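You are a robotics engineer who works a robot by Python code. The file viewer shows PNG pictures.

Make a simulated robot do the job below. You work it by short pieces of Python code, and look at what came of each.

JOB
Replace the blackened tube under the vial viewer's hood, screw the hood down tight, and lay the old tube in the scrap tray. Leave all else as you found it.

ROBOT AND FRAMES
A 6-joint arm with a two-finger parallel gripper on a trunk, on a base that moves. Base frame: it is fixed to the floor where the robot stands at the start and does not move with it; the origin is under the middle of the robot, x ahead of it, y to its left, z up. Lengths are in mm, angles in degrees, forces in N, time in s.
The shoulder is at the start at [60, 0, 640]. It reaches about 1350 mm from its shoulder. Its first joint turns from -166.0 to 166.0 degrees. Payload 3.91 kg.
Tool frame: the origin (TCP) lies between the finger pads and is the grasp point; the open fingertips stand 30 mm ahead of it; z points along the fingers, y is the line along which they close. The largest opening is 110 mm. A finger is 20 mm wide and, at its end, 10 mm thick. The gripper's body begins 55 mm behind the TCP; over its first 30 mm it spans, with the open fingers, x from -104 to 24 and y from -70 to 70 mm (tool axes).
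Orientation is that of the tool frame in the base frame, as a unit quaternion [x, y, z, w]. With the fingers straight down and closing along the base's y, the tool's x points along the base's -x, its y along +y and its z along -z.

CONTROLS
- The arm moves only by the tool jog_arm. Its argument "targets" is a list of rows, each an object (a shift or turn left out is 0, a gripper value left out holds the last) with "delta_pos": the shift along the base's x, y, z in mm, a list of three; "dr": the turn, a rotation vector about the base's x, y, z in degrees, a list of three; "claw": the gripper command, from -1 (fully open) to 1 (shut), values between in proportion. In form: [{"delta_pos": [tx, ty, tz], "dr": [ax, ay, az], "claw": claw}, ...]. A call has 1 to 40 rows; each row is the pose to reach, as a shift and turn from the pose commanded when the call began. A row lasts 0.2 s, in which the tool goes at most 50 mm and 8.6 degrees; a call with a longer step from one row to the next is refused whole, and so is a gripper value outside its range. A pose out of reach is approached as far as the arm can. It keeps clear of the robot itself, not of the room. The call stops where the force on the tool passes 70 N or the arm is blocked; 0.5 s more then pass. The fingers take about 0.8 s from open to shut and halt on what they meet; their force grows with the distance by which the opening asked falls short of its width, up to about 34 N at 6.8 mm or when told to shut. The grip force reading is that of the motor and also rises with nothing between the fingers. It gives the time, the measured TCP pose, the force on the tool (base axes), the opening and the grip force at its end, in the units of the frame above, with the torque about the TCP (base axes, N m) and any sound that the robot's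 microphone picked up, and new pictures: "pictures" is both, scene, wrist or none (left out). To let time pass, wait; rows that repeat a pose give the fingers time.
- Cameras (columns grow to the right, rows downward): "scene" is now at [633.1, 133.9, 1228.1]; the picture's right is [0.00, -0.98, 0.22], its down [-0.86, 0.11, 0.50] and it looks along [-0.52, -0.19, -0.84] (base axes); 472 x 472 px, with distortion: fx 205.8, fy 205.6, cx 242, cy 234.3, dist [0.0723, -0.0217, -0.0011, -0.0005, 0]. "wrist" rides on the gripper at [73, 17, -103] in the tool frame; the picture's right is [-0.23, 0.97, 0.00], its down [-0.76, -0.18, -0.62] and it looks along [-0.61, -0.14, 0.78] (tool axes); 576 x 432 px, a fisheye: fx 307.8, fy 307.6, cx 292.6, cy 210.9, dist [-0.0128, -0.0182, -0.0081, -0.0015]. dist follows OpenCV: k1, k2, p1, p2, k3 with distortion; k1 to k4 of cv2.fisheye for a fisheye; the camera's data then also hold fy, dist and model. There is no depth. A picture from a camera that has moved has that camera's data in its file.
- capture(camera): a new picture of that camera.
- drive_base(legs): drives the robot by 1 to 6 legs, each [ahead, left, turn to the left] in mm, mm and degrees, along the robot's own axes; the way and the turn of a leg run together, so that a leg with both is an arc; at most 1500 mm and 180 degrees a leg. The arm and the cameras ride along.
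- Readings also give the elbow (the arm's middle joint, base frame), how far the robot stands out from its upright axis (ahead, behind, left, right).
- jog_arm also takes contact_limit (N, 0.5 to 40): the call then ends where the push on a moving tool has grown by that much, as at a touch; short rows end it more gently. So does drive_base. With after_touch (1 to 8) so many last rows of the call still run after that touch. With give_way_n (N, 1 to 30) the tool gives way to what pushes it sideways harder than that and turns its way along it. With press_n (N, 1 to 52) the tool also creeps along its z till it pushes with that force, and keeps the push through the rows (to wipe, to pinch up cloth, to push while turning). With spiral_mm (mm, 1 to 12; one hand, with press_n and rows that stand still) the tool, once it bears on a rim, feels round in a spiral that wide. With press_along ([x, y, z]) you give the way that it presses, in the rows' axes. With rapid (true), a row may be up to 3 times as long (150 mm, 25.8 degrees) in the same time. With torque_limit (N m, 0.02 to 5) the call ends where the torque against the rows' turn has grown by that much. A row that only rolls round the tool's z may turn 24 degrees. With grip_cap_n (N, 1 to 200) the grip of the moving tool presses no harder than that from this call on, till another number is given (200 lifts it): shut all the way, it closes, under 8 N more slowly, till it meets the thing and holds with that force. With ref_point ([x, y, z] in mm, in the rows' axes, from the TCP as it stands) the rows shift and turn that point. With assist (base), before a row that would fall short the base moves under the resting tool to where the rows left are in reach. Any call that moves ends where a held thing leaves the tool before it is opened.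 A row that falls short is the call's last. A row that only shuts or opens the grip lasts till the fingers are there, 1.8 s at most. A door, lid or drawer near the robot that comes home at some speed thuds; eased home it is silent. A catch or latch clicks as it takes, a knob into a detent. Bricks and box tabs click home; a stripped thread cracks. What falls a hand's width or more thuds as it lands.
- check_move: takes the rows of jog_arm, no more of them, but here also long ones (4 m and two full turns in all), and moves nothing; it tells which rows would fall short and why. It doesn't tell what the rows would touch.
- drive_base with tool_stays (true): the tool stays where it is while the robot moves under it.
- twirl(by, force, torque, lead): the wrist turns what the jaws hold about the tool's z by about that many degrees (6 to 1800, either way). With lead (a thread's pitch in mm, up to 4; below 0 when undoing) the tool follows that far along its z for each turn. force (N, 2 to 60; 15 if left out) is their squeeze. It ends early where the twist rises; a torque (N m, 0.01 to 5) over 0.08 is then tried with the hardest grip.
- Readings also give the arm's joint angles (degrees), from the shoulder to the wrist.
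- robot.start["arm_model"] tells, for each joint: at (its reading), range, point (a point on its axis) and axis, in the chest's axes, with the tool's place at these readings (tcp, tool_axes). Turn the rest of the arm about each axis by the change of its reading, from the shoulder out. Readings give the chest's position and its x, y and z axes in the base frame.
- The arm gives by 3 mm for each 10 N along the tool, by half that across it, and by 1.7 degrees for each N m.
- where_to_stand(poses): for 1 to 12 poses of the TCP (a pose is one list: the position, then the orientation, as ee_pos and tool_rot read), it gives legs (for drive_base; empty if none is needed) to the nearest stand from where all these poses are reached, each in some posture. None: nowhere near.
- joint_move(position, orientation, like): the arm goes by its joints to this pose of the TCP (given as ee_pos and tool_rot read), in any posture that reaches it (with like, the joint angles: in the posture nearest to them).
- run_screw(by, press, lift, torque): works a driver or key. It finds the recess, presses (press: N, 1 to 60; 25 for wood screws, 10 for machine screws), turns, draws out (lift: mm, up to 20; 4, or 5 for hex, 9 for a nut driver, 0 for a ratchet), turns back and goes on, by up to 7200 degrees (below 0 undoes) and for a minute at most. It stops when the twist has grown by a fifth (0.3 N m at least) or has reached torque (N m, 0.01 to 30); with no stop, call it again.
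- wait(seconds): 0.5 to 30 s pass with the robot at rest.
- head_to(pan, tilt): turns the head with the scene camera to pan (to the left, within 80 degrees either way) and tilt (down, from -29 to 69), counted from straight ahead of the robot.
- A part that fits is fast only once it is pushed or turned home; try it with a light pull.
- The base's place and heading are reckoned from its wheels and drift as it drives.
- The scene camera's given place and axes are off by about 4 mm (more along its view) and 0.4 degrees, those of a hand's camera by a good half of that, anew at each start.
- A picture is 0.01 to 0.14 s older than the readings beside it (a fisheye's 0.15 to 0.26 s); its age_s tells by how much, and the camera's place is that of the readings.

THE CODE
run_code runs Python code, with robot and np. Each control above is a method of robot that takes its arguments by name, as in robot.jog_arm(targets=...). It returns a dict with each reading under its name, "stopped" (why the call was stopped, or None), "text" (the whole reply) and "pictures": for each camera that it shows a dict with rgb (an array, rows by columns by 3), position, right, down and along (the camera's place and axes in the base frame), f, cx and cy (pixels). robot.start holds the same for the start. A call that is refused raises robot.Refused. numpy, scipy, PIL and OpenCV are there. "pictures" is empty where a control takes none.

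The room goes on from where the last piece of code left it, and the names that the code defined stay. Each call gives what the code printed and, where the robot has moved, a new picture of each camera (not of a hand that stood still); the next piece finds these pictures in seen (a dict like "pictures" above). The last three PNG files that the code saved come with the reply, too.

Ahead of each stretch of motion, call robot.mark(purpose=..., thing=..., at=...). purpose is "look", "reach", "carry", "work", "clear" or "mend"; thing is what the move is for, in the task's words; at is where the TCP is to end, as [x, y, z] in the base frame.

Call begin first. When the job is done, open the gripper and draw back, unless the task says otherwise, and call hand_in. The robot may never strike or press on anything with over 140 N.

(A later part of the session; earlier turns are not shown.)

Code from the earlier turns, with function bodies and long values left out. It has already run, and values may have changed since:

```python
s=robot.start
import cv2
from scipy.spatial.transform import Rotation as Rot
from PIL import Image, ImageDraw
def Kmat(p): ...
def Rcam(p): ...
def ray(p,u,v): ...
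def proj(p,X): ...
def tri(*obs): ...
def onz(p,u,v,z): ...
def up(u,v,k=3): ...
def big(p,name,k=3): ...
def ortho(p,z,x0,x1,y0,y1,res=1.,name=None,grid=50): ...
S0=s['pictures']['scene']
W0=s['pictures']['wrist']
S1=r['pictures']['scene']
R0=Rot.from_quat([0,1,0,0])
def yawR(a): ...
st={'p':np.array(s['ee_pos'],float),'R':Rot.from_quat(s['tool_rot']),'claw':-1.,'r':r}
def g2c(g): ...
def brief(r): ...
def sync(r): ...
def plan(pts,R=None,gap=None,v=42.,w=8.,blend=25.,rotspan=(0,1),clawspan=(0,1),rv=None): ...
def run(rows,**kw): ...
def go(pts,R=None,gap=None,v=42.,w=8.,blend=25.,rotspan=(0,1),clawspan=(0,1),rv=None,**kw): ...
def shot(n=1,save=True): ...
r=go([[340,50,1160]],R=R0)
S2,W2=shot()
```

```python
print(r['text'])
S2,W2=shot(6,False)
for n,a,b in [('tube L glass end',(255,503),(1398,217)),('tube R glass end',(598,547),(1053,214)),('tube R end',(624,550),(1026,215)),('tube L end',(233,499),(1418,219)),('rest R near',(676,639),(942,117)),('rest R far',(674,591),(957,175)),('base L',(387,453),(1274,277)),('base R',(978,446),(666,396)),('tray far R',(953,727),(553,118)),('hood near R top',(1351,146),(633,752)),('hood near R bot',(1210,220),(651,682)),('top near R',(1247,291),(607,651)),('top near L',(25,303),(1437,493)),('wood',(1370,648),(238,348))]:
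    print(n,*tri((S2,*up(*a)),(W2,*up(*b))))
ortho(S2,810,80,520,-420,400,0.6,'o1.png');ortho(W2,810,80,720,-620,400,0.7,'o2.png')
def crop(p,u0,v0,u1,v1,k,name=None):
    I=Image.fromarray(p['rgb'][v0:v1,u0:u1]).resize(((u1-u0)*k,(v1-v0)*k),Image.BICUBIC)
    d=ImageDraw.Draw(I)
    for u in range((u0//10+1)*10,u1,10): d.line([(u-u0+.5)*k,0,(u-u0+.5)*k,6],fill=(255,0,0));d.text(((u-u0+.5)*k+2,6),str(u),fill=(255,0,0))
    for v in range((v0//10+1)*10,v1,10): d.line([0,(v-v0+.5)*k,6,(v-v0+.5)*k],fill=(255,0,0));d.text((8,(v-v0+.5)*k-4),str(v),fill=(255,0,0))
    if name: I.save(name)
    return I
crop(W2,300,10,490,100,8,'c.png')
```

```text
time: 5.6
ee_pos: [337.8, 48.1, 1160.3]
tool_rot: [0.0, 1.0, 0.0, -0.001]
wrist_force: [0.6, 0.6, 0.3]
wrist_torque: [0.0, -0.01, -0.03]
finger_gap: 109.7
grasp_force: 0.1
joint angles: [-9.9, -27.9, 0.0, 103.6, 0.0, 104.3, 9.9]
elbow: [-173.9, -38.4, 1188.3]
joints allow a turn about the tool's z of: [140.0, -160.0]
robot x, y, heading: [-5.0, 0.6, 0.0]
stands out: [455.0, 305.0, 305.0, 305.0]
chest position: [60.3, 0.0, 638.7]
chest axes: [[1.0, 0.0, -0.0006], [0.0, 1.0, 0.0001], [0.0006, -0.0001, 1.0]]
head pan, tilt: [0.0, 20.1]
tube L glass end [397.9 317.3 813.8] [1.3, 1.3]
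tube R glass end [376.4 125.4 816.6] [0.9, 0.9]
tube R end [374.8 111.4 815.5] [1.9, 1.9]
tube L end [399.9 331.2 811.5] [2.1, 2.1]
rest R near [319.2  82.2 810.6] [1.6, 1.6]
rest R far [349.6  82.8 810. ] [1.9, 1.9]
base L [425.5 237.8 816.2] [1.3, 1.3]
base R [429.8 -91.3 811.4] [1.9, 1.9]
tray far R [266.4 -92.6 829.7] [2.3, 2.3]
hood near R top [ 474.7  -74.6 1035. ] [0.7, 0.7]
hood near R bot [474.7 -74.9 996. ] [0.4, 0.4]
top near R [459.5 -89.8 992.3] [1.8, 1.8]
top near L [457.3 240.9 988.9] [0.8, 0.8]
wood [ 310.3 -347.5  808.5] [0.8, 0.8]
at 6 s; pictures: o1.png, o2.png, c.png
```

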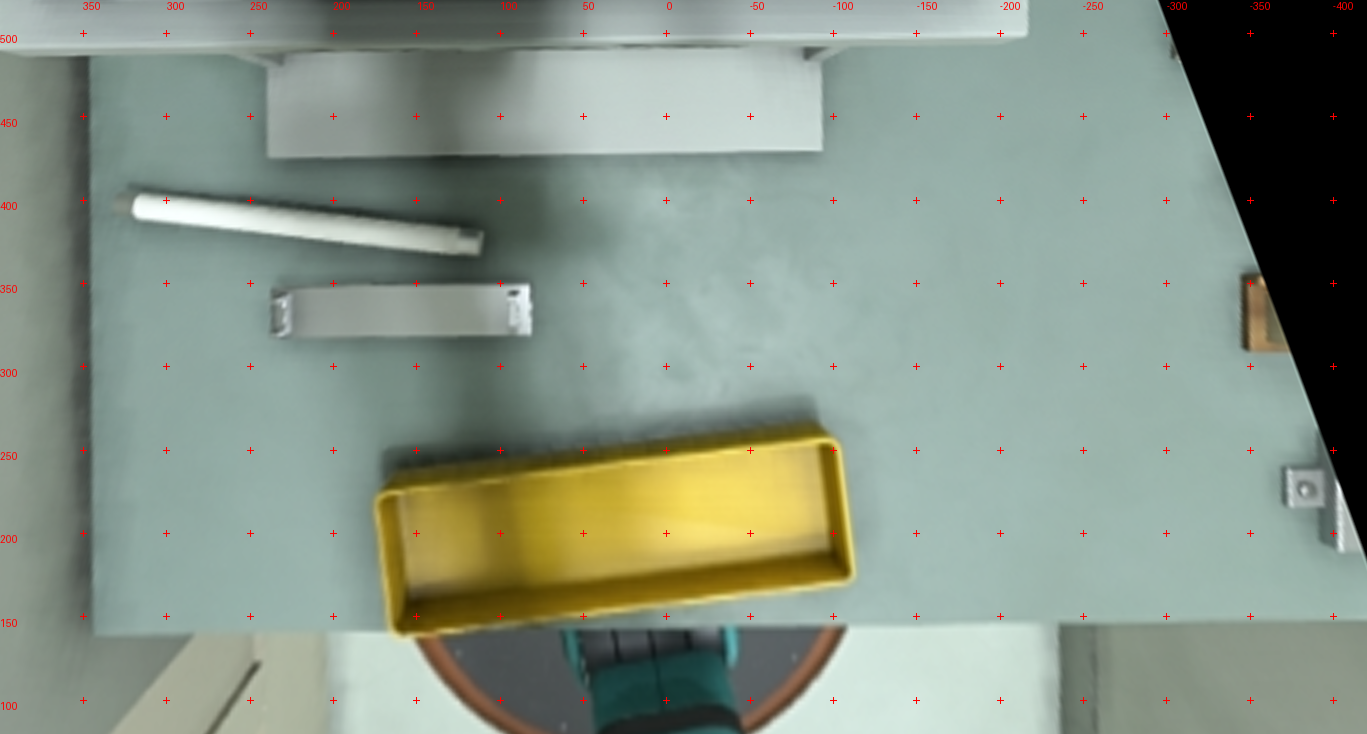

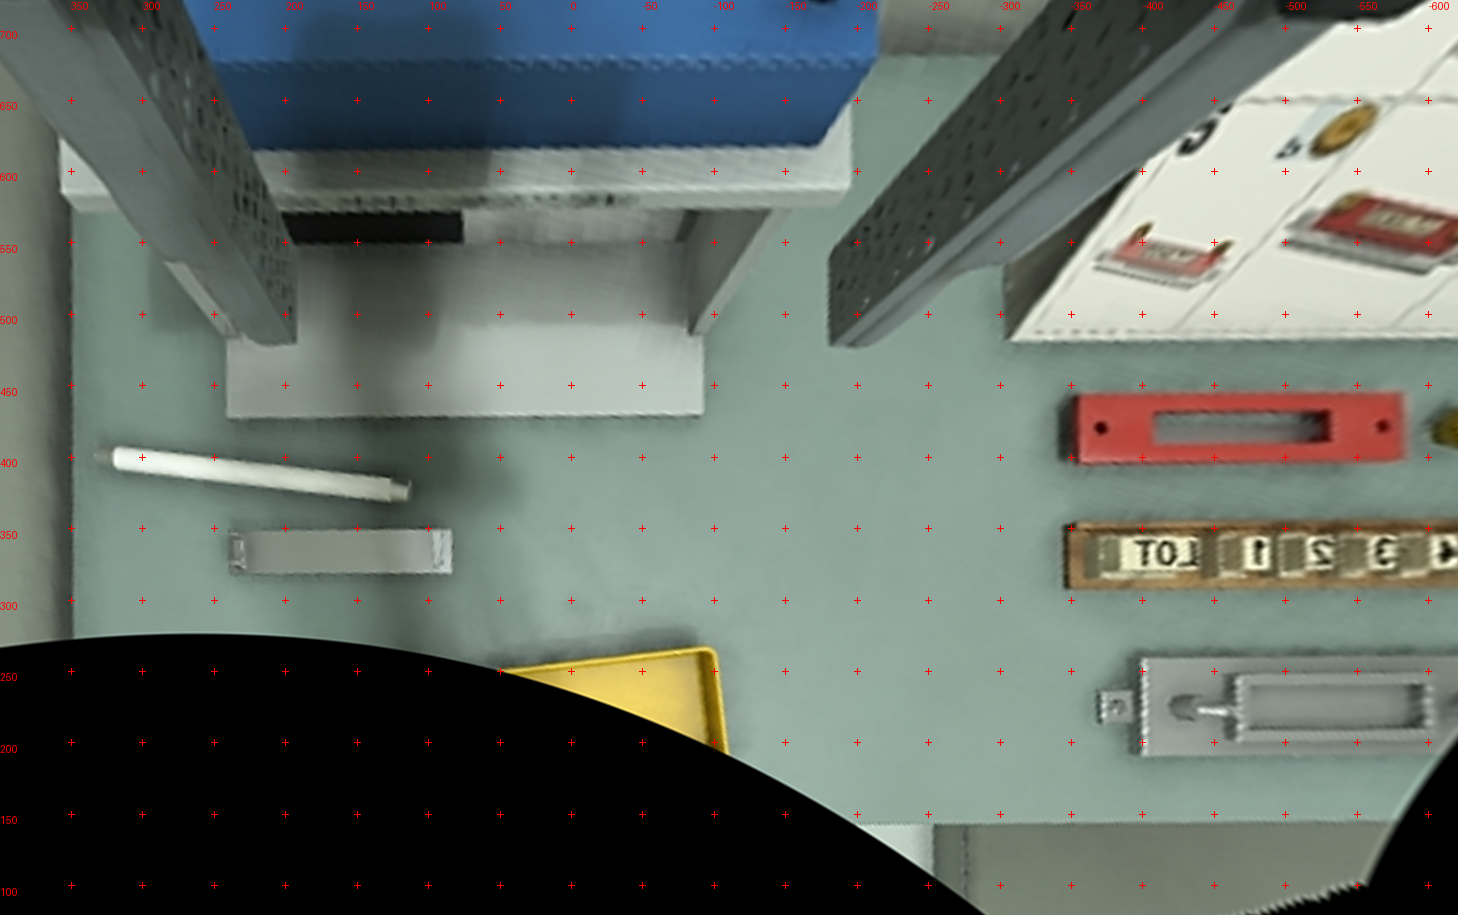

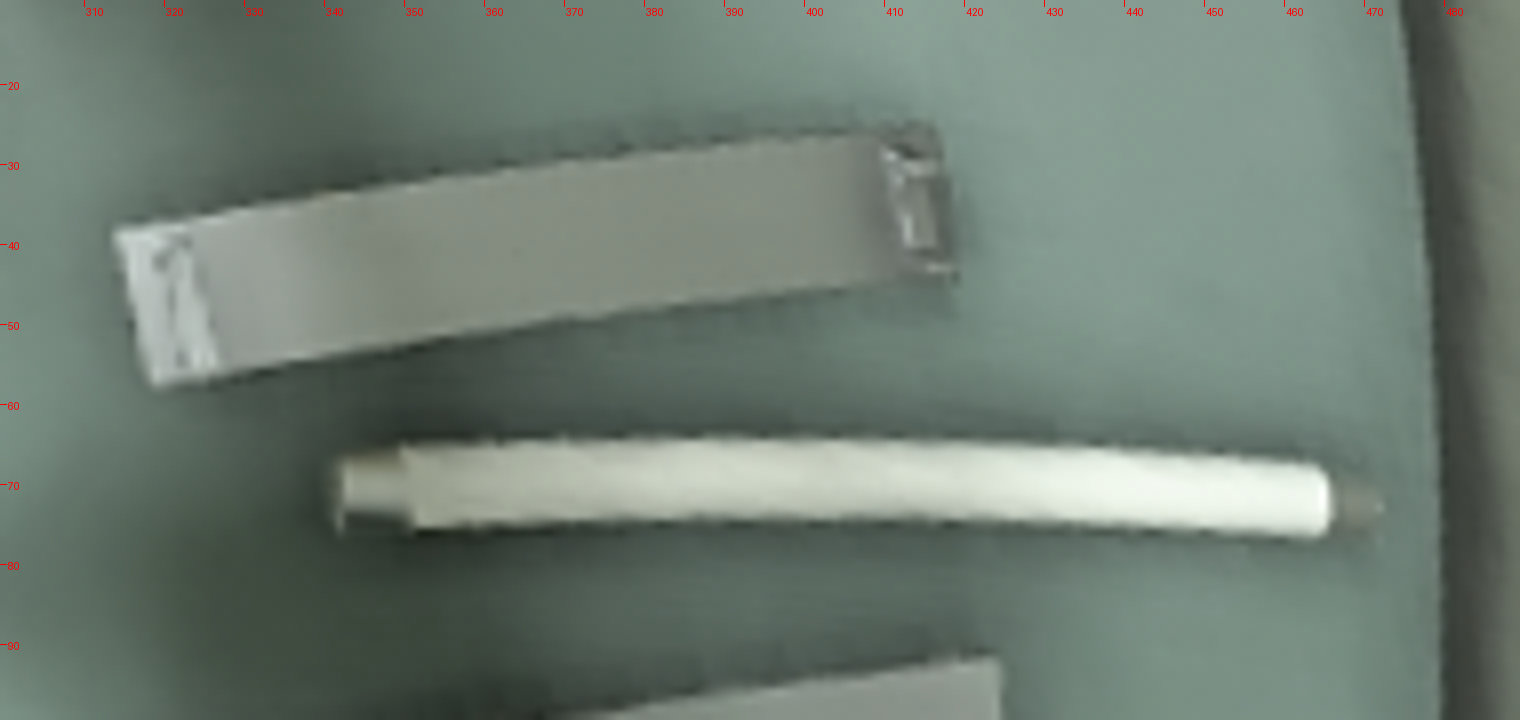

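```python
def toolT(r): return np.array(r['ee_pos'],float),Rot.from_quat(r['tool_rot'])
p2,R2=toolT(r)
tips=np.array([[x,y,30] for y in(-54.85,54.85) for x in(10,-10)])
print(proj(W2,p2+R2.apply(tips)));print(proj(S2,p2+R2.apply(tips)))
def hcat(ims,name):
    W=sum(i.width for i in ims);H=max(i.height for i in ims);I=Image.new('RGB',(W,H));x=0
    for i in ims: I.paste(i,(x,0));x+=i.width
    I.save(name)
hcat([crop(W2,155,155,215,225,12),crop(W2,385,110,445,180,12)],'a.png')
hcat([crop(S2,75,325,135,395,12),crop(S2,365,325,425,395,12)],'b.png')
print(repr(W2['position']),W2['along'].tolist(),S2['along'].tolist(),R2.inv().apply(W2['position']-p2),R2.inv().apply(S2['position']-p2))
```

```text
[[182.6 168.6]
 [197.2 198.9]
 [398.8 123.4]
 [400.9 159.3]]
[[372.  376.6]
 [382.  339.9]
 [113.5 377.1]
 [103.7 340.3]]
array([ 266.4,   65.8, 1261.8]) [0.6042, -0.1411, -0.7842] [-0.3446, -0.0012, -0.9388] [  71.6   17.7 -101.4] [-78.1   0.5 -34.8]
at 6 s; pictures: a.png, b.png
```

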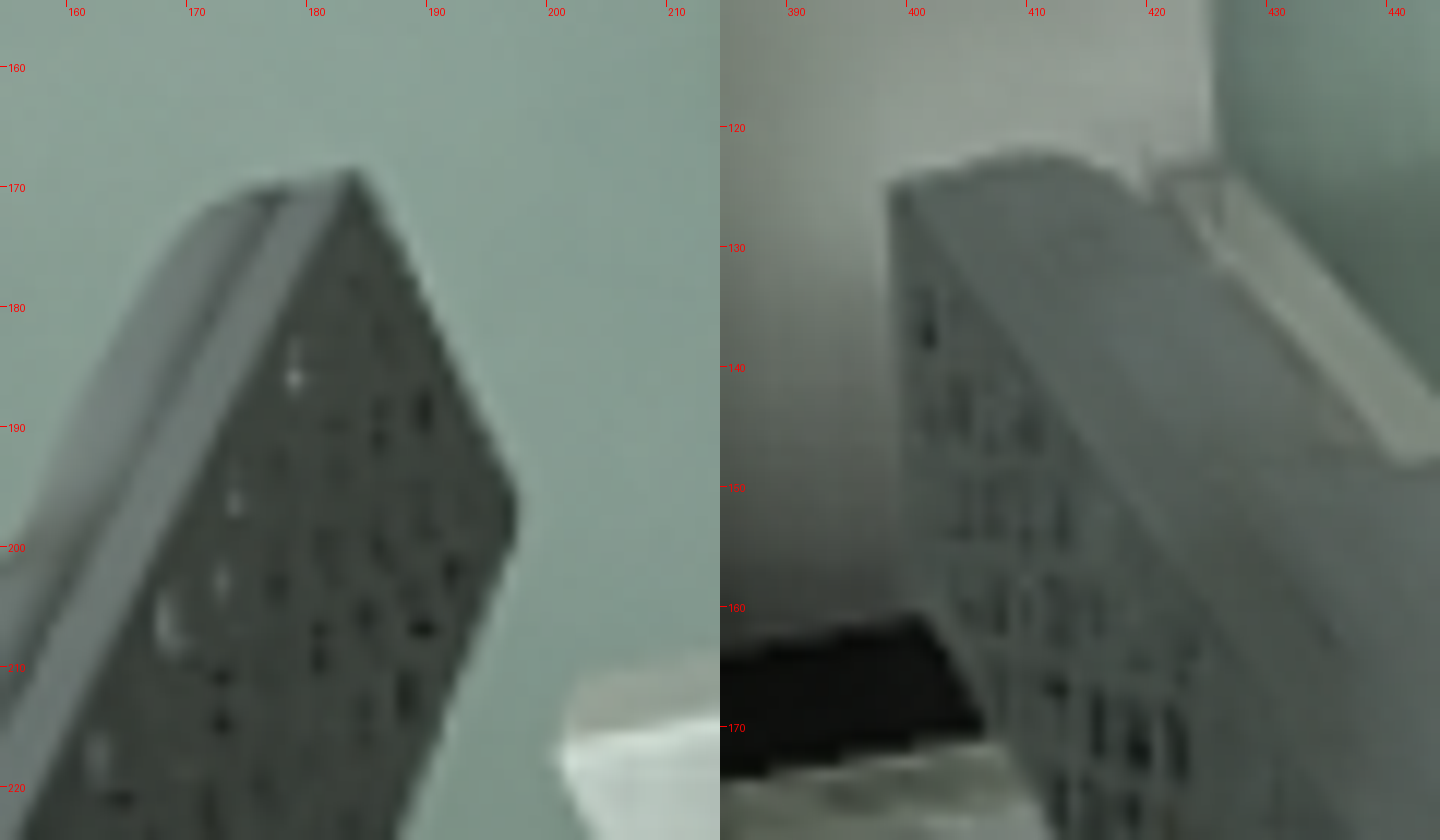

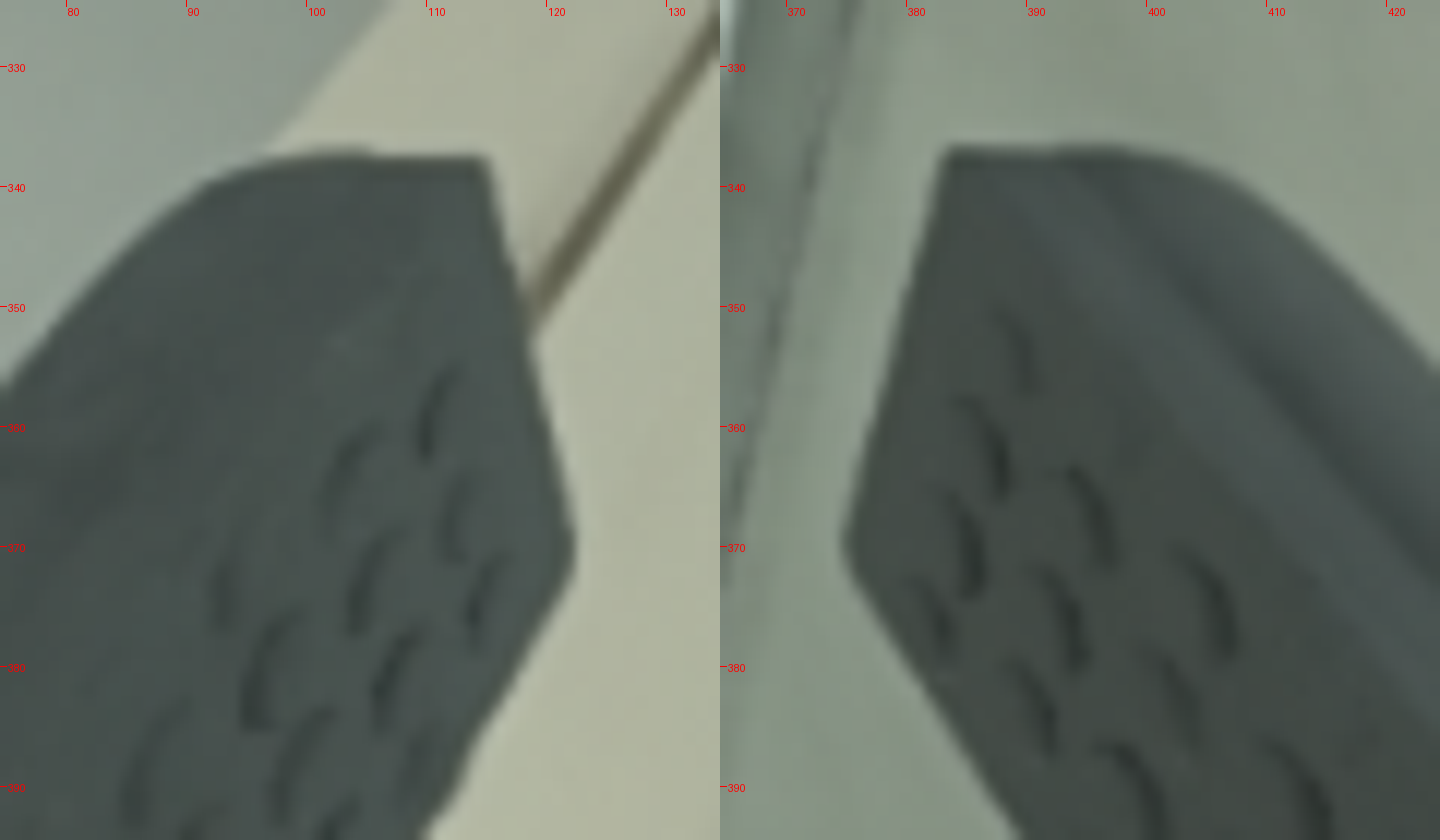

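```python
r2=r
def resync(): st['p']=np.array(st['r']['ee_pos'],float)
resync()
robot.mark(purpose="reach",thing="hood's right thumb nut",at=[506,-56,1070])
r=go([[470,-40,1135],[506,-56,1100]],gap=44,blend=60)
S3,W3=shot(4);r3=r
p3,R3=toolT(r3)
print(R3.inv().apply(W3['position']-p3),R3.inv().apply(S3['position']-p3))
```

```text
t 8.0 pos [506.3, -55.7, 1100.0] rpy [ 0.  -0.1  0. ] F [-0.7, -0.4, -0.4] T [0.0, -0.02, -0.03] gap 42.7 gf 0.1 J [7.1, -13.8, 0.0, 100.3, 0.1, 93.3, -7.0] STOP None
    joints allow a turn about the tool's z of : [180.0, -160.0]
[  72.6   17.1 -102.9] [-77.3   0.  -35.6]
at 8 s; pictures: scene, wrist, scene.png, wrist.png
```

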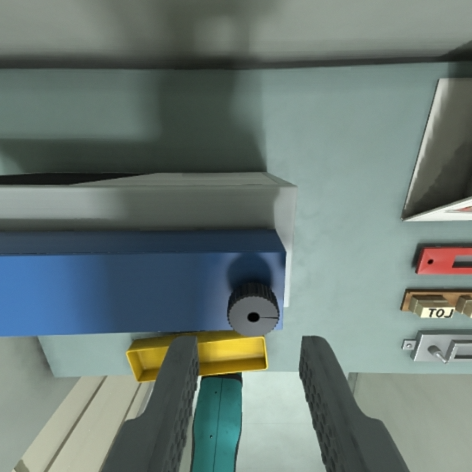

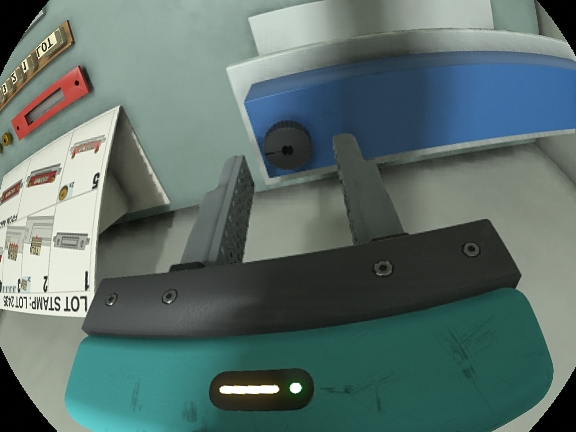

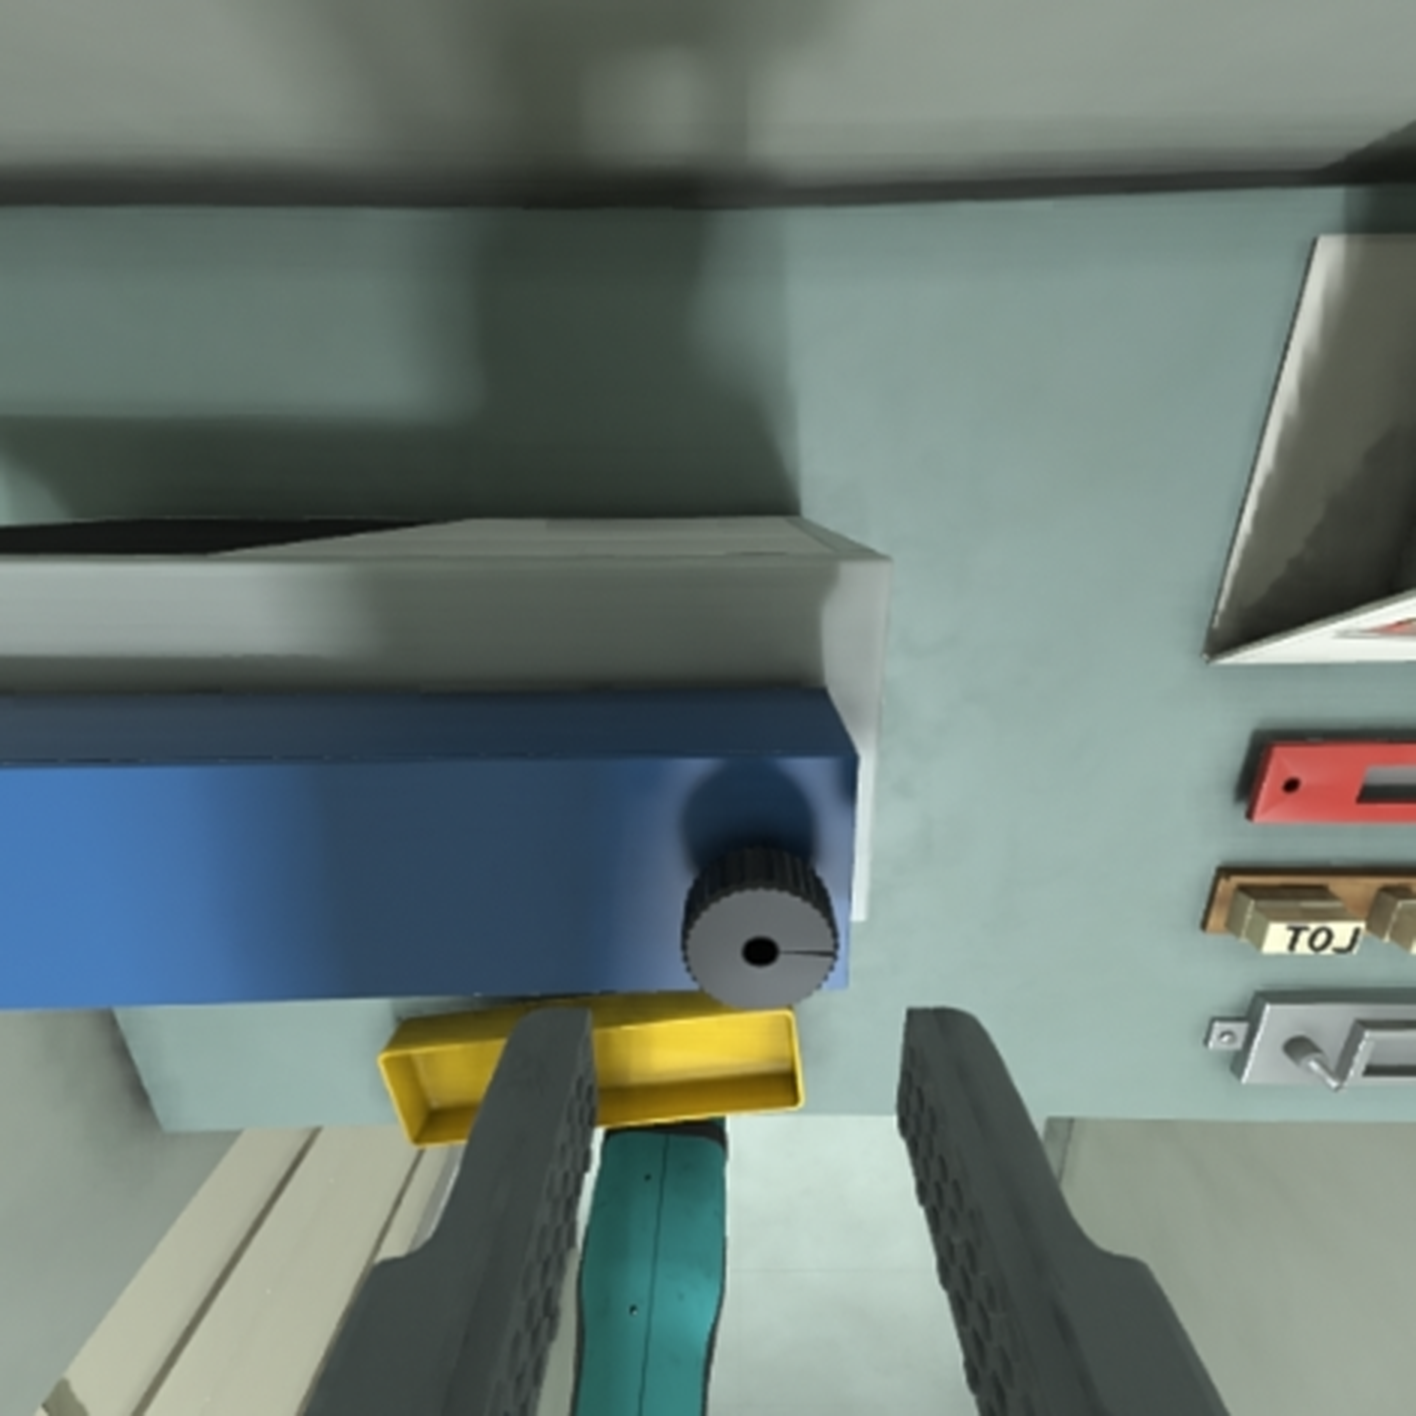

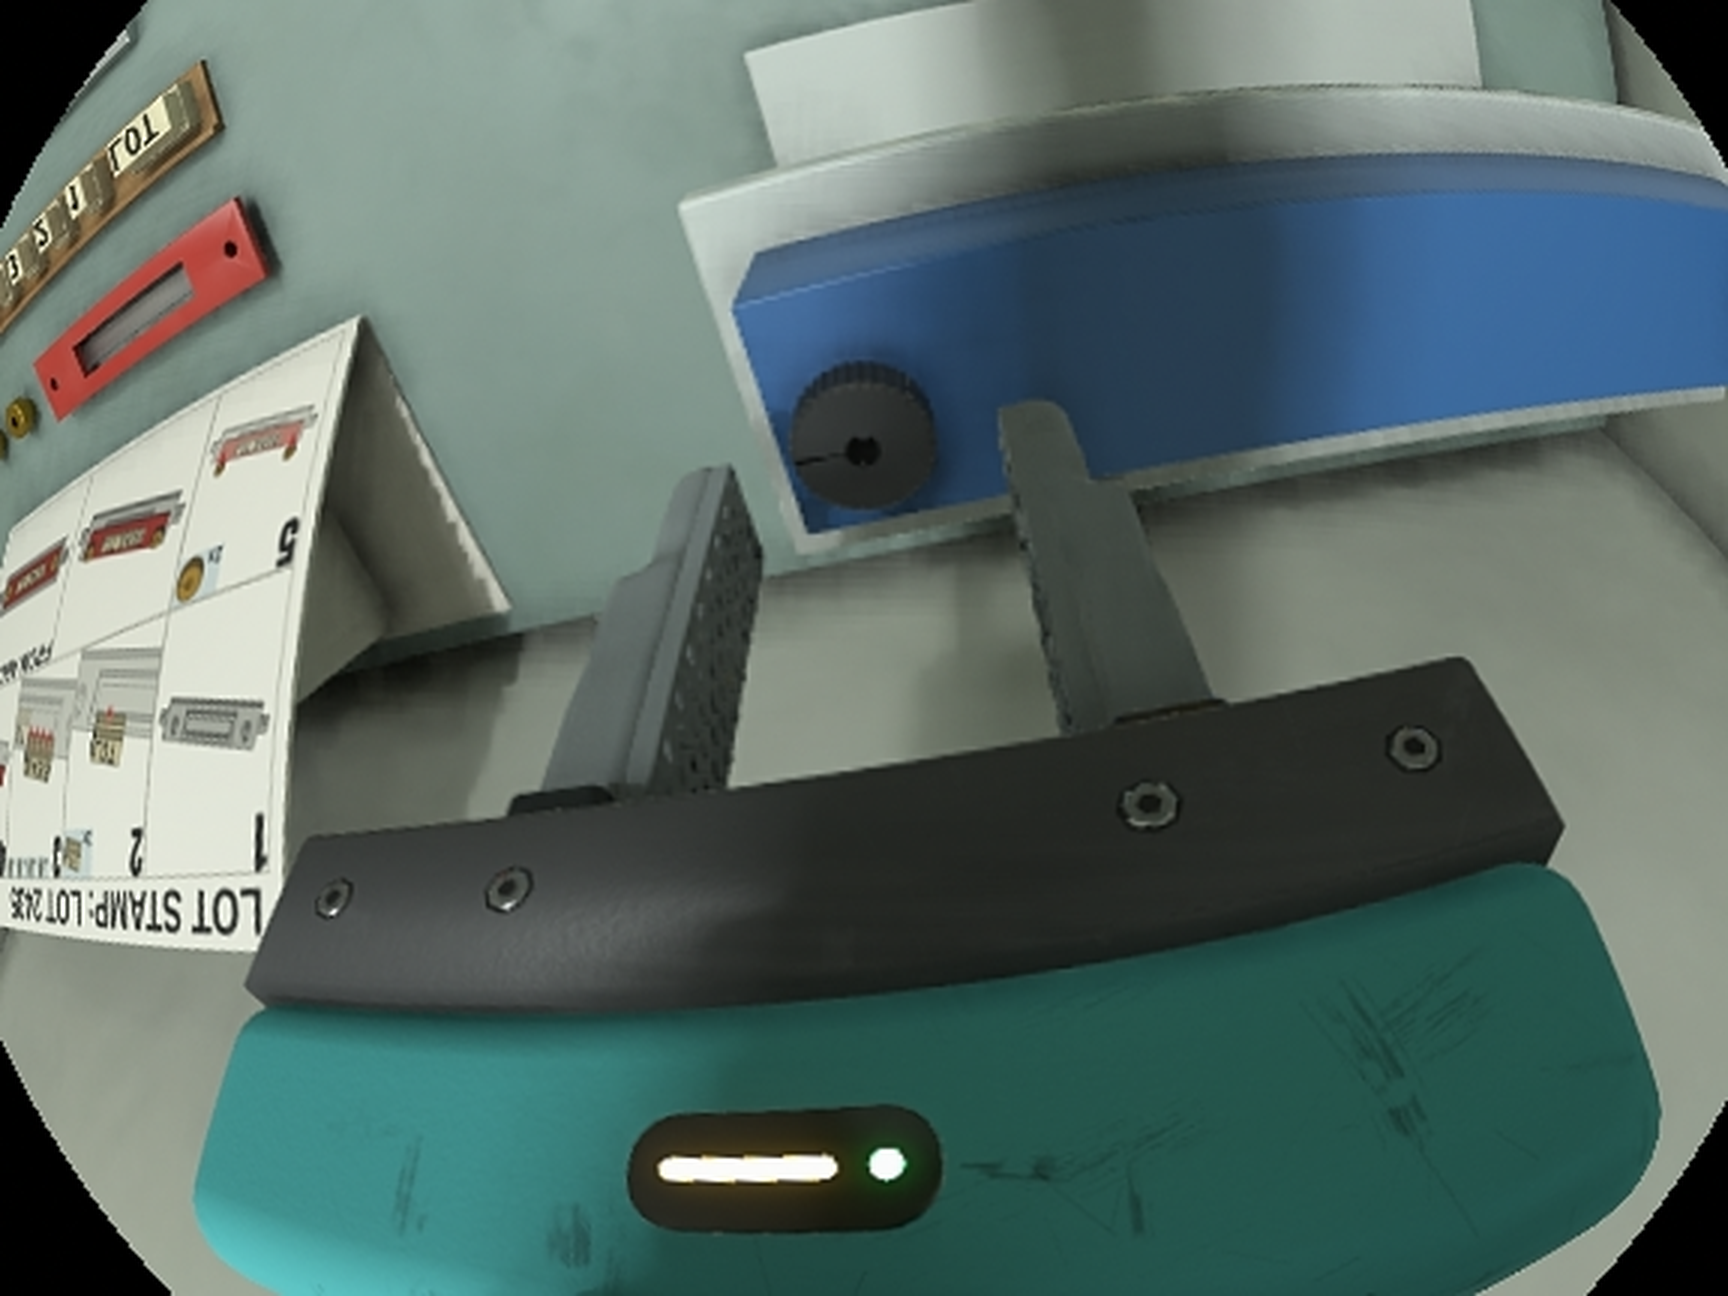

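```python
def gam(p,g=0.6):
    q=dict(p);q['rgb']=(255*(p['rgb']/255.)**g).astype(np.uint8);return q
crop(gam(S3),180,175,320,380,7,'a.png');crop(gam(W3),215,5,360,205,7,'b.png')
print(r['text'])
```

```text
time: 8.0
ee_pos: [506.3, -55.7, 1100.0]
tool_rot: [0.0, 1.0, 0.0, 0.001]
wrist_force: [-0.7, -0.4, -0.4]
wrist_torque: [0.0, -0.02, -0.03]
finger_gap: 42.7
grasp_force: 0.1
joint angles: [7.1, -13.8, 0.0, 100.3, 0.1, 93.3, -7.0]
elbow: [-35.7, 10.1, 1226.5]
joints allow a turn about the tool's z of: [180.0, -160.0]
robot x, y, heading: [-5.0, 0.6, 0.0]
stands out: [622.0, 305.0, 305.0, 305.0]
chest position: [61.9, 0.3, 640.4]
chest axes: [[1.0, 0.0, -0.0018], [0.0, 1.0, 0.0001], [0.0018, -0.0001, 1.0]]
head pan, tilt: [0.0, 20.1]
at 8 s; pictures: a.png, b.png
```

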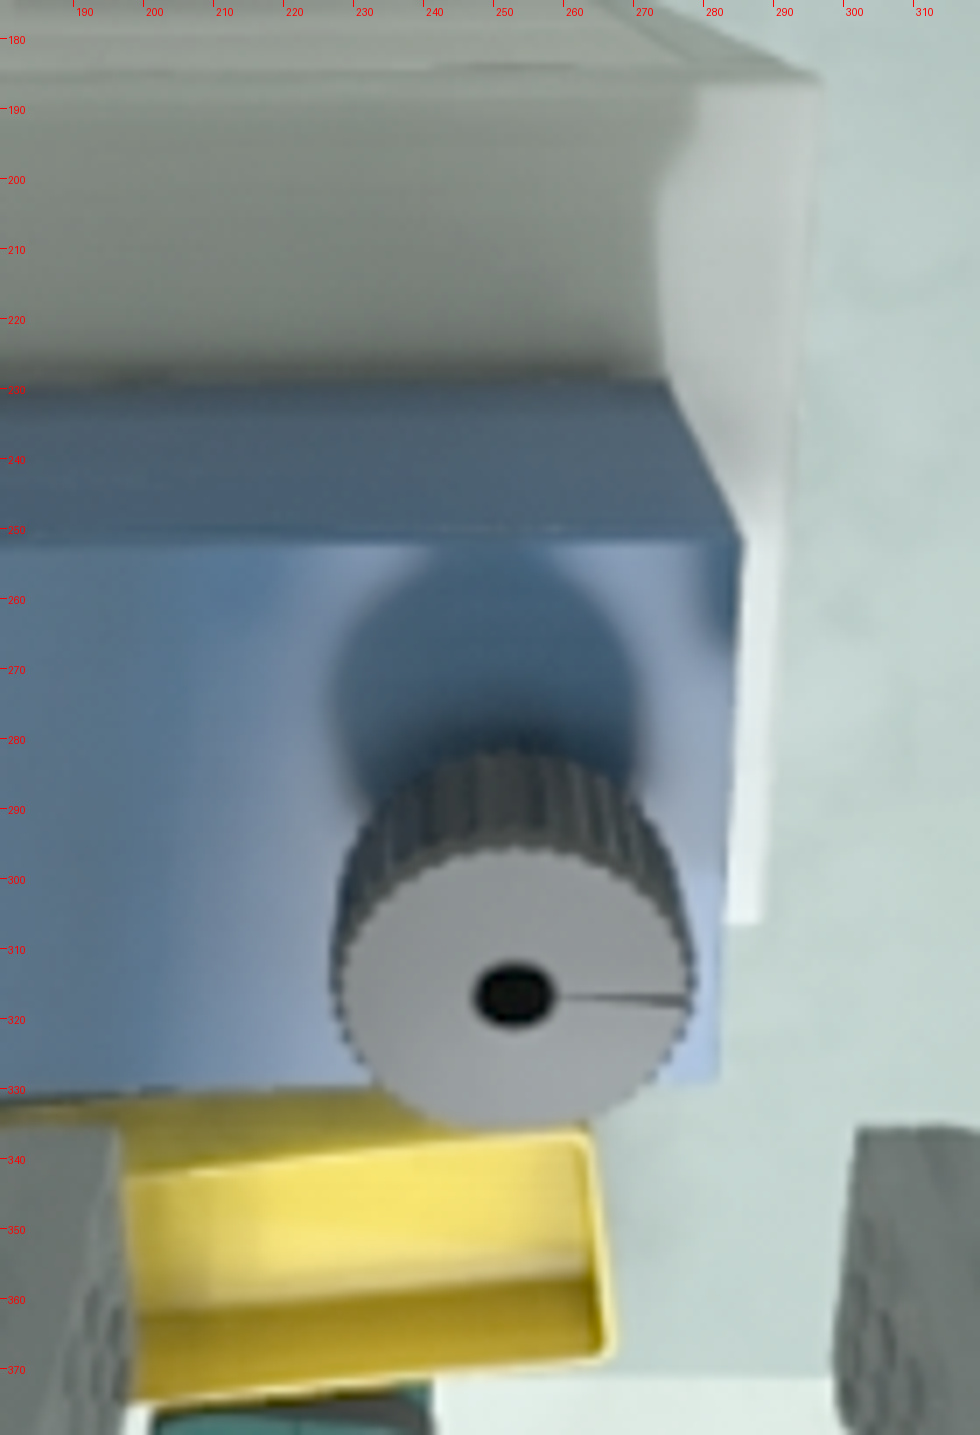

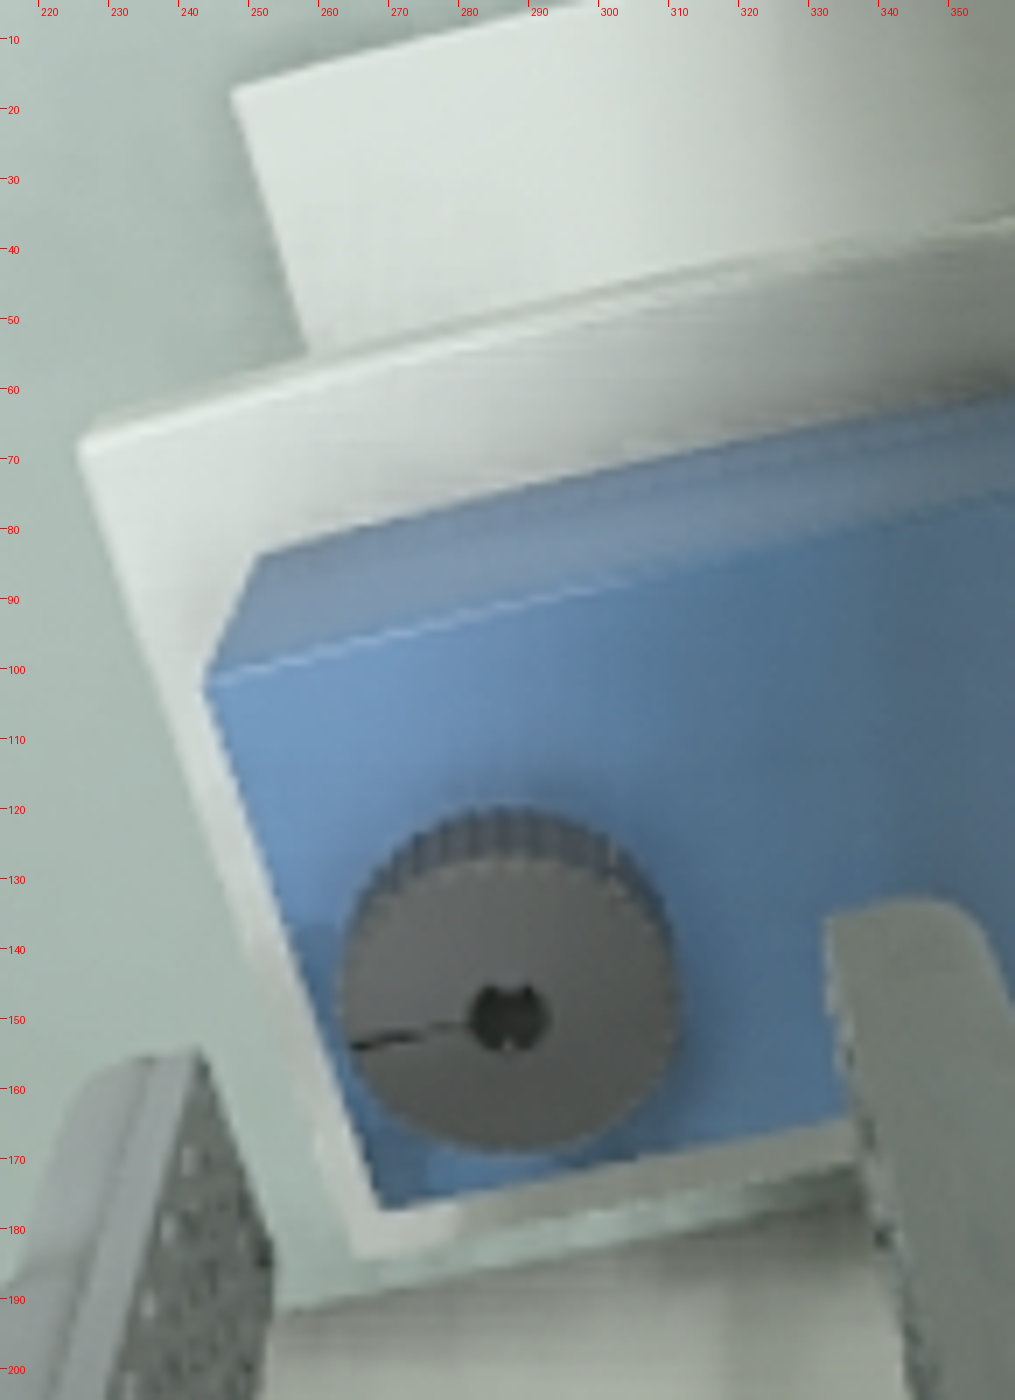

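```python
np.set_printoptions(precision=2)
for S,W in((S2,W2),(S3,W3)):
    print(Rcam(W).T@(S['position']-W['position']),Rot.from_matrix(Rcam(W).T@Rcam(S)).as_rotvec(degrees=True))
for W,q in((W0,s),(W2,r2),(W3,r3)):
    print(W['position'],Rot.from_matrix(Rcam(W)@Rcam(W0).T).as_rotvec(degrees=True),q['ee_pos'],q['tool_rot'])
from scipy.optimize import least_squares
def cp(u0,v0,k): return lambda a,b:(u0+a/k-.5,v0+b/k-.5)
cs=cp(180,175,7);cw=cp(215,5,7)
def fix(p,c):
    q=dict(p);R=Rcam(p);R2_=R@Rot.from_rotvec(np.radians(c[3:6])).as_matrix()
    q['position']=p['position']+R@c[:3];q['right'],q['down'],q['along']=R2_.T;return q
cams={'S0':S0,'W0':W0,'S1':S1,'S2':S2,'W2':W2,'S3':S3,'W3':W3}
OB={'knobR':{'S0':up(1108,700),'W0':up(201,320),'S1':up(654,793),'S3':cs(514,995),'W3':cw(509,1018)},
'knobL':{'S0':up(380,800),'W0':up(1045,13)},
'hFR':{'S0':up(1134,611),'W0':up(231,381),'S1':up(657,714),'S3':cs(746,541),'W3':cw(381,1213)},
'hNR':{'S2':up(1351,146),'W2':up(633,752),'S3':cs(719,1082),'W3':cw(202,686)},
'hNRb':{'S2':up(1210,220),'W2':up(651,682),'W3':cw(257,555)},
'hFL':{'S0':up(305,704),'W0':up(1119,96)},
'tFL':{'S0':up(265,568),'W0':up(1146,167)},
'tFR':{'S0':up(1112,505),'W0':up(295,412),'S1':up(623,629),'S3':cs(824,80),'W3':cw(356,1259)},
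'tNR':{'S2':up(1247,291),'W2':up(607,651),'S3':cs(762,924),'W3':cw(76,444)},
'baseR':{'S2':up(978,446),'W2':up(666,396),'W3':cw(230,91)},
'baseL':{'S2':up(387,453),'W2':up(1274,277)},
'redhole':{'S0':up(1190,612),'W0':up(91,253),'S1':up(744,685),'W2':up(285,505),'S3':up(1291,785),'W3':up(230,248)},
'card2':{'S0':up(1260,235),'W0':up(281,520),'S1':up(693,418),'S3':up(1317,236),'W3':up(511,609)},
'benchL':{'S0':up(24,166),'W0':up(1271,300)},
'restRn':{'S2':up(676,639),'W2':up(942,117)},'restRf':{'S2':up(674,591),'W2':up(957,175)}}
# fingertips: (cam, sx, y, pixel)
FT=[('W2',1,-54.85,(184.2,168.3)),('W2',-1,-54.85,(198.2,197)),('W2',1,54.85,(398.4,124.8)),
('S2',-1,54.85,(115,337.4)),('S2',1,54.85,(122.8,371)),('S2',-1,-54.85,(383.1,336.5)),('S2',1,-54.85,(374.4,370.3)),
('S3',-1,21.4,cs(121,1128)),('S3',-1,-21.4,cs(857,1127)),('S3',1,-21.4,cs(832,1365)),('W3',1,-21.4,cw(200,1046)),('W3',-1,-21.4,cw(276,1265)),('W3',1,21.4,cw(824,918))]
# nominal wrist camera in the tool frame
Rwt=Rot.from_matrix(np.array([ (Rot.from_quat(q['tool_rot']).inv().as_matrix()@Rcam(W)) for W,q in((W0,s),(W2,r2),(W3,r3))])).mean().as_matrix()
twt0=np.array([72.8,17.4,-102.4])
def toolfrom(W,twt=None):
    R=Rcam(W)@Rwt.T;return W['position']-R@(twt0 if twt is None else twt),R
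names=list(OB);X0=np.array([tri(*[(cams[c],*uv) for c,uv in OB[n].items()])[0] for n in names])
def res(x):
    cS,cW,dt,hw,tz=x[:6],x[6:12],x[12:15],x[15],x[16];X=x[17:].reshape(-1,3)
    C={k:fix(p,cS if k[0]=='S' else cW) for k,p in cams.items()};o=[]
    for n,Xi in zip(names,X):
        for c,uv in OB[n].items(): o+=list((proj(C[c],Xi)[0]-uv)/.5)
    for c,sx,y,uv in FT:
        p,R=toolfrom(cams['W'+c[1:]],twt0+dt);o+=list((proj(C[c],p+R@np.array([sx*hw,y,tz]))[0]-uv)/.5)
    o+=list(cS/[3,3,5,.4,.4,.4])+list(cW/[2,2,3,.25,.25,.25])+list(dt/.5)+[(hw-10)/1,(tz-30)/.5]
    return np.array(o)
x0=np.r_[np.zeros(15),10,30,X0.ravel()]
sol=least_squares(res,x0,loss='soft_l1');x=sol.x
print(x[:6],x[6:12],x[12:17],'rms',np.sqrt(np.mean(res(x)**2)),np.abs(res(x)).max())
sd=np.sqrt(np.diag(np.linalg.inv(sol.jac.T@sol.jac)));print(sd[:20])
for n,Xi in zip(names,x[17:].reshape(-1,3)): print(n,Xi)
cS,cW,twt=x[:6].copy(),x[6:12].copy(),twt0+x[12:15]
for W in(W0,W2,W3): 
    p,R=toolfrom(W,twt);print(p,(Rot.from_matrix(R)*R0.inv()).as_rotvec(degrees=True))
```

```text
[ 17.23  75.82 145.28] [  2.96 -81.6  145.72]
[ 17.51  75.39 145.91] [  3.08 -81.74 145.7 ]
[ 500.8  172.3 1289. ] [0. 0. 0.] [574.9, 154.6, 1188.3] [0.0, 1.0, 0.0, -0.001]
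[ 266.4   65.8 1261.8] [0.08 0.18 0.04] [337.8, 48.1, 1160.3] [0.0, 1.0, 0.0, -0.001]
[ 433.5  -38.6 1202.8] [ 0.06 -0.07 -0.01] [506.3, -55.7, 1100.0] [0.0, 1.0, 0.0, 0.001]
[-3.3   1.11 -5.83  0.6   0.28  0.06] [ 1.24  1.79 -3.09 -0.18 -0.24 -0.31] [-0.24  0.08  1.62  9.55 28.38] rms 1.2227037034892516 4.119438977808386
[0.55 0.63 0.73 0.1  0.09 0.07 0.63 0.76 0.82 0.14 0.11 0.08 0.56 0.48 2.24 0.11 2.24 0.61 0.55 0.79]
knobR [ 508.89  -58.57 1054.81]
knobL [ 506.43  211.42 1054.28]
hFR [ 536.3   -78.02 1034.54]
hNR [ 481.06  -79.04 1034.01]
hNRb [481.65 -79.94 991.95]
hFL [ 533.39  229.79 1035.23]
tFL [564.28 244.64 992.2 ]
tFR [567.99 -92.57 991.27]
tNR [465.02 -94.14 992.07]
baseR [435.32 -98.16 800.98]
baseL [430.39 243.24 808.07]
redhole [ 421.46 -371.25  818.15]
card2 [ 682.55 -316.29  803.61]
benchL [691.71 357.07 804.19]
restRn [321.11  82.46 803.36]
restRf [352.32  83.27 802.44]
[ 573.36  154.73 1188.24] [-0.05  0.   -0.01]
[ 338.65   48.42 1160.78] [0.04 0.18 0.03]
[ 506.18  -56.09 1102.11] [ 0.01 -0.07 -0.02]
at 8 s; pictures: none, as the robot has not moved
```

```python
def rv2m(v): return Rot.from_rotvec(np.radians(v)).as_matrix()
def m2rv(M): return Rot.from_matrix(M).as_rotvec(degrees=True)
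ST={'0':s,'2':r2,'3':r3}   # stops
def nominal():
    out={}
    for t in 'SW':
        ts=[];Rs=[]
        for k,q in ST.items():
            if t+k in cams and not(t=='S' and k=='0'):
                p,R=toolT(q);R=R.as_matrix();c=cams[t+k];ts.append(R.T@(c['position']-p));Rs.append(R.T@Rcam(c))
        out[t]=(np.mean(ts,0),Rot.from_matrix(np.array(Rs)).mean().as_matrix())
    return out
def setcam(c,p,R):
    q=dict(c);q['position']=p;q['right'],q['down'],q['along']=R.T;return q
def toolest(q,S,W):
    p,R=toolT(q);Rs=[R.as_matrix()];cs_=[(t,c) for t,c in(('S',S),('W',W)) if c is not None]
    Rs+=[Rcam(c)@NOM[t][1].T for t,c in cs_];Rm=Rot.from_matrix(np.array(Rs)).mean().as_matrix()
    return np.mean([p]+[c['position']-Rm@NOM[t][0] for t,c in cs_],0),Rm
def bundle(verbose=True):
    global NOM,EXT,PTS,POSE
    NOM=nominal();ks=list(ST)
    T0={k:toolest(ST[k],cams.get('S'+k) if k!='0' else None,cams['W'+k]) for k in ks}
    names=list(OB);X0=np.array([tri(*[(cams[c],*uv) for c,uv in OB[n].items()])[0] for n in names]);nk=len(ks)
    def unpack(x):
        E={t:(NOM[t][0]+NOM[t][1]@c[:3],NOM[t][1]@rv2m(c[3:])) for t,c in(('S',x[:6]),('W',x[6:12]))}
        d=x[14:14+6*(nk+2)].reshape(-1,6);T={k:(T0[k][0]+d[i,:3],rv2m(d[i,3:])@T0[k][1]) for i,k in enumerate(ks)};C={}
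        for n,c in cams.items():
            if n in('S0','S1'): C[n]=fix(c,x[:6]+d[nk+int(n[1])])
            else: p,R=T[n[1:]];C[n]=setcam(c,p+R@E[n[0]][0],R@E[n[0]][1])
        return E,T,C,d,x[14+6*(nk+2):].reshape(-1,3)
    def res(x,lab=None):
        E,T,C,d,X=unpack(x);o=[]
        for n,Xi in zip(names,X):
            for c,uv in OB[n].items():
                e=proj(C[c],Xi)[0]-uv;o+=list(e/.4)
                if lab is not None: lab.append((n,c,e))
        for c,sx,y,uv in FT:
            p,R=T[c[1:]];e=proj(C[c],p+R@np.array([sx*x[12],y,x[13]]))[0]-uv;o+=list(e/.5)
            if lab is not None: lab.append(('tip%d %d'%(sx,y),c,e))
        o+=list(x[:6]/[3,3,5,.4,.4,.4])+list(x[6:12]/[2,2,3,.25,.25,.25])+[(x[12]-10)/1,(x[13]-30)/.3]+list((d[:nk]/[.5,.5,.5,.1,.1,.1]).ravel())+list((d[nk:]/[1,1,1,.2,.2,.2]).ravel())
        return np.array(o)
    sol=least_squares(res,np.r_[np.zeros(12),10,30,np.zeros(6*(nk+2)),X0.ravel()],loss='soft_l1',f_scale=2);x=sol.x
    EXT,POSE,C,d,X=unpack(x);PTS=dict(zip(names,X));lab=[];e=res(x,lab)
    if verbose:
        print(x[:6],x[6:12],x[12:14],'rms',np.sqrt(np.mean(e**2)));print(d)
        print([(a,b,e.round(1).tolist()) for a,b,e in lab if np.abs(e).max()>.8])
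        for n in names: print(n,PTS[n])
        for k in ks: print(k,POSE[k][0])
    return C
C=bundle()
```

```text
[-3.37  0.17 -2.82  0.34  0.32 -0.01] [ 0.83  0.71 -0.87 -0.14 -0.12 -0.17] [ 9.45 29.9 ] rms 0.9189838484182298
[[-1.34 -1.04  0.09 -0.02  0.06  0.02]
 [ 1.23 -0.18  0.24 -0.02 -0.04  0.  ]
 [-0.42  0.47 -0.22 -0.02 -0.05 -0.03]
 [-0.73 -0.79 -1.07 -0.02 -0.07  0.08]
 [-1.62 -0.38 -0.53  0.08 -0.2   0.04]]
[('tNR', 'S2', [-1.2, 0.1]), ('tNR', 'W2', [-1.0, 1.2]), ('baseR', 'W2', [-0.9, 0.1]), ('card2', 'W0', [1.1, -0.2]), ('card2', 'S3', [1.0, 0.4]), ('tip-1 21', 'S3', [1.2, -0.1]), ('tip-1 -21', 'S3', [-1.0, -0.2]), ('tip1 -21', 'S3', [-1.1, -0.2]), ('tip1 -21', 'W3', [0.8, 0.1]), ('tip-1 -21', 'W3', [1.1, -0.2]), ('tip1 21', 'W3', [-1.9, 0.4])]
knobR [ 508.49  -58.16 1052.17]
knobL [ 505.99  211.14 1052.28]
hFR [ 535.84  -77.51 1031.9 ]
hNR [ 481.26  -78.39 1032.03]
hNRb [480.94 -78.45 991.89]
hFL [ 532.98  229.81 1033.05]
tFL [563.82 244.7  990.14]
tFR [567.29 -92.04 988.79]
tNR [464.96 -93.11 990.29]
baseR [435.07 -95.78 804.08]
baseL [429.3  239.4  814.15]
redhole [ 421.34 -367.63  818.24]
card2 [ 680.37 -312.76  803.16]
benchL [690.25 356.42 803.41]
restRn [322.05  82.21 807.52]
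restRf [352.8   82.98 806.84]
0 [ 572.87  153.64 1187.89]
2 [ 339.57   48.07 1160.3 ]
3 [ 505.79  -55.43 1100.37]
at 8 s; pictures: none, as the robot has not moved
```

```python
def look(k,n=4,save=True):
    S,W=shot(n,save);q=st['r'];p,R=toolest(q,S,W)
    RAW[k]=(q,S,W)
    Sc=setcam(S,p+R@EXT['S'][0],R@EXT['S'][1]);Wc=setcam(W,p+R@EXT['W'][0],R@EXT['W'][1])
    st['est']=p;print('est tool',p,(Rot.from_matrix(R)*R0.inv()).as_euler('xyz',degrees=True));return Sc,Wc,p,R
RAW={}
st['p']=POSE['3'][0].copy()
r=go([[508.5,-58.2,1068]],v=20)
S4,W4,p4,R4=look('4',save=False)
hcat([crop(gam(S4),180,290,320,420,6),crop(gam(W4),225,110,365,240,6)],'a.png')
```

```text
t 8.9 pos [510.7, -58.3, 1068.6] rpy [0. 0. 0.] F [-0.8, -0.3, 1.4] T [0.0, -0.03, -0.03] gap 42.7 gf 0.1 J [7.4, -13.8, 0.0, 103.7, 0.0, 89.9, -7.4] STOP None
    joints allow a turn about the tool's z of : [180.0, -160.0]
est tool [ 510.08  -58.05 1068.73] [ 0.   -0.01 -0.07]
at 9 s; pictures: scene, wrist, a.png
```

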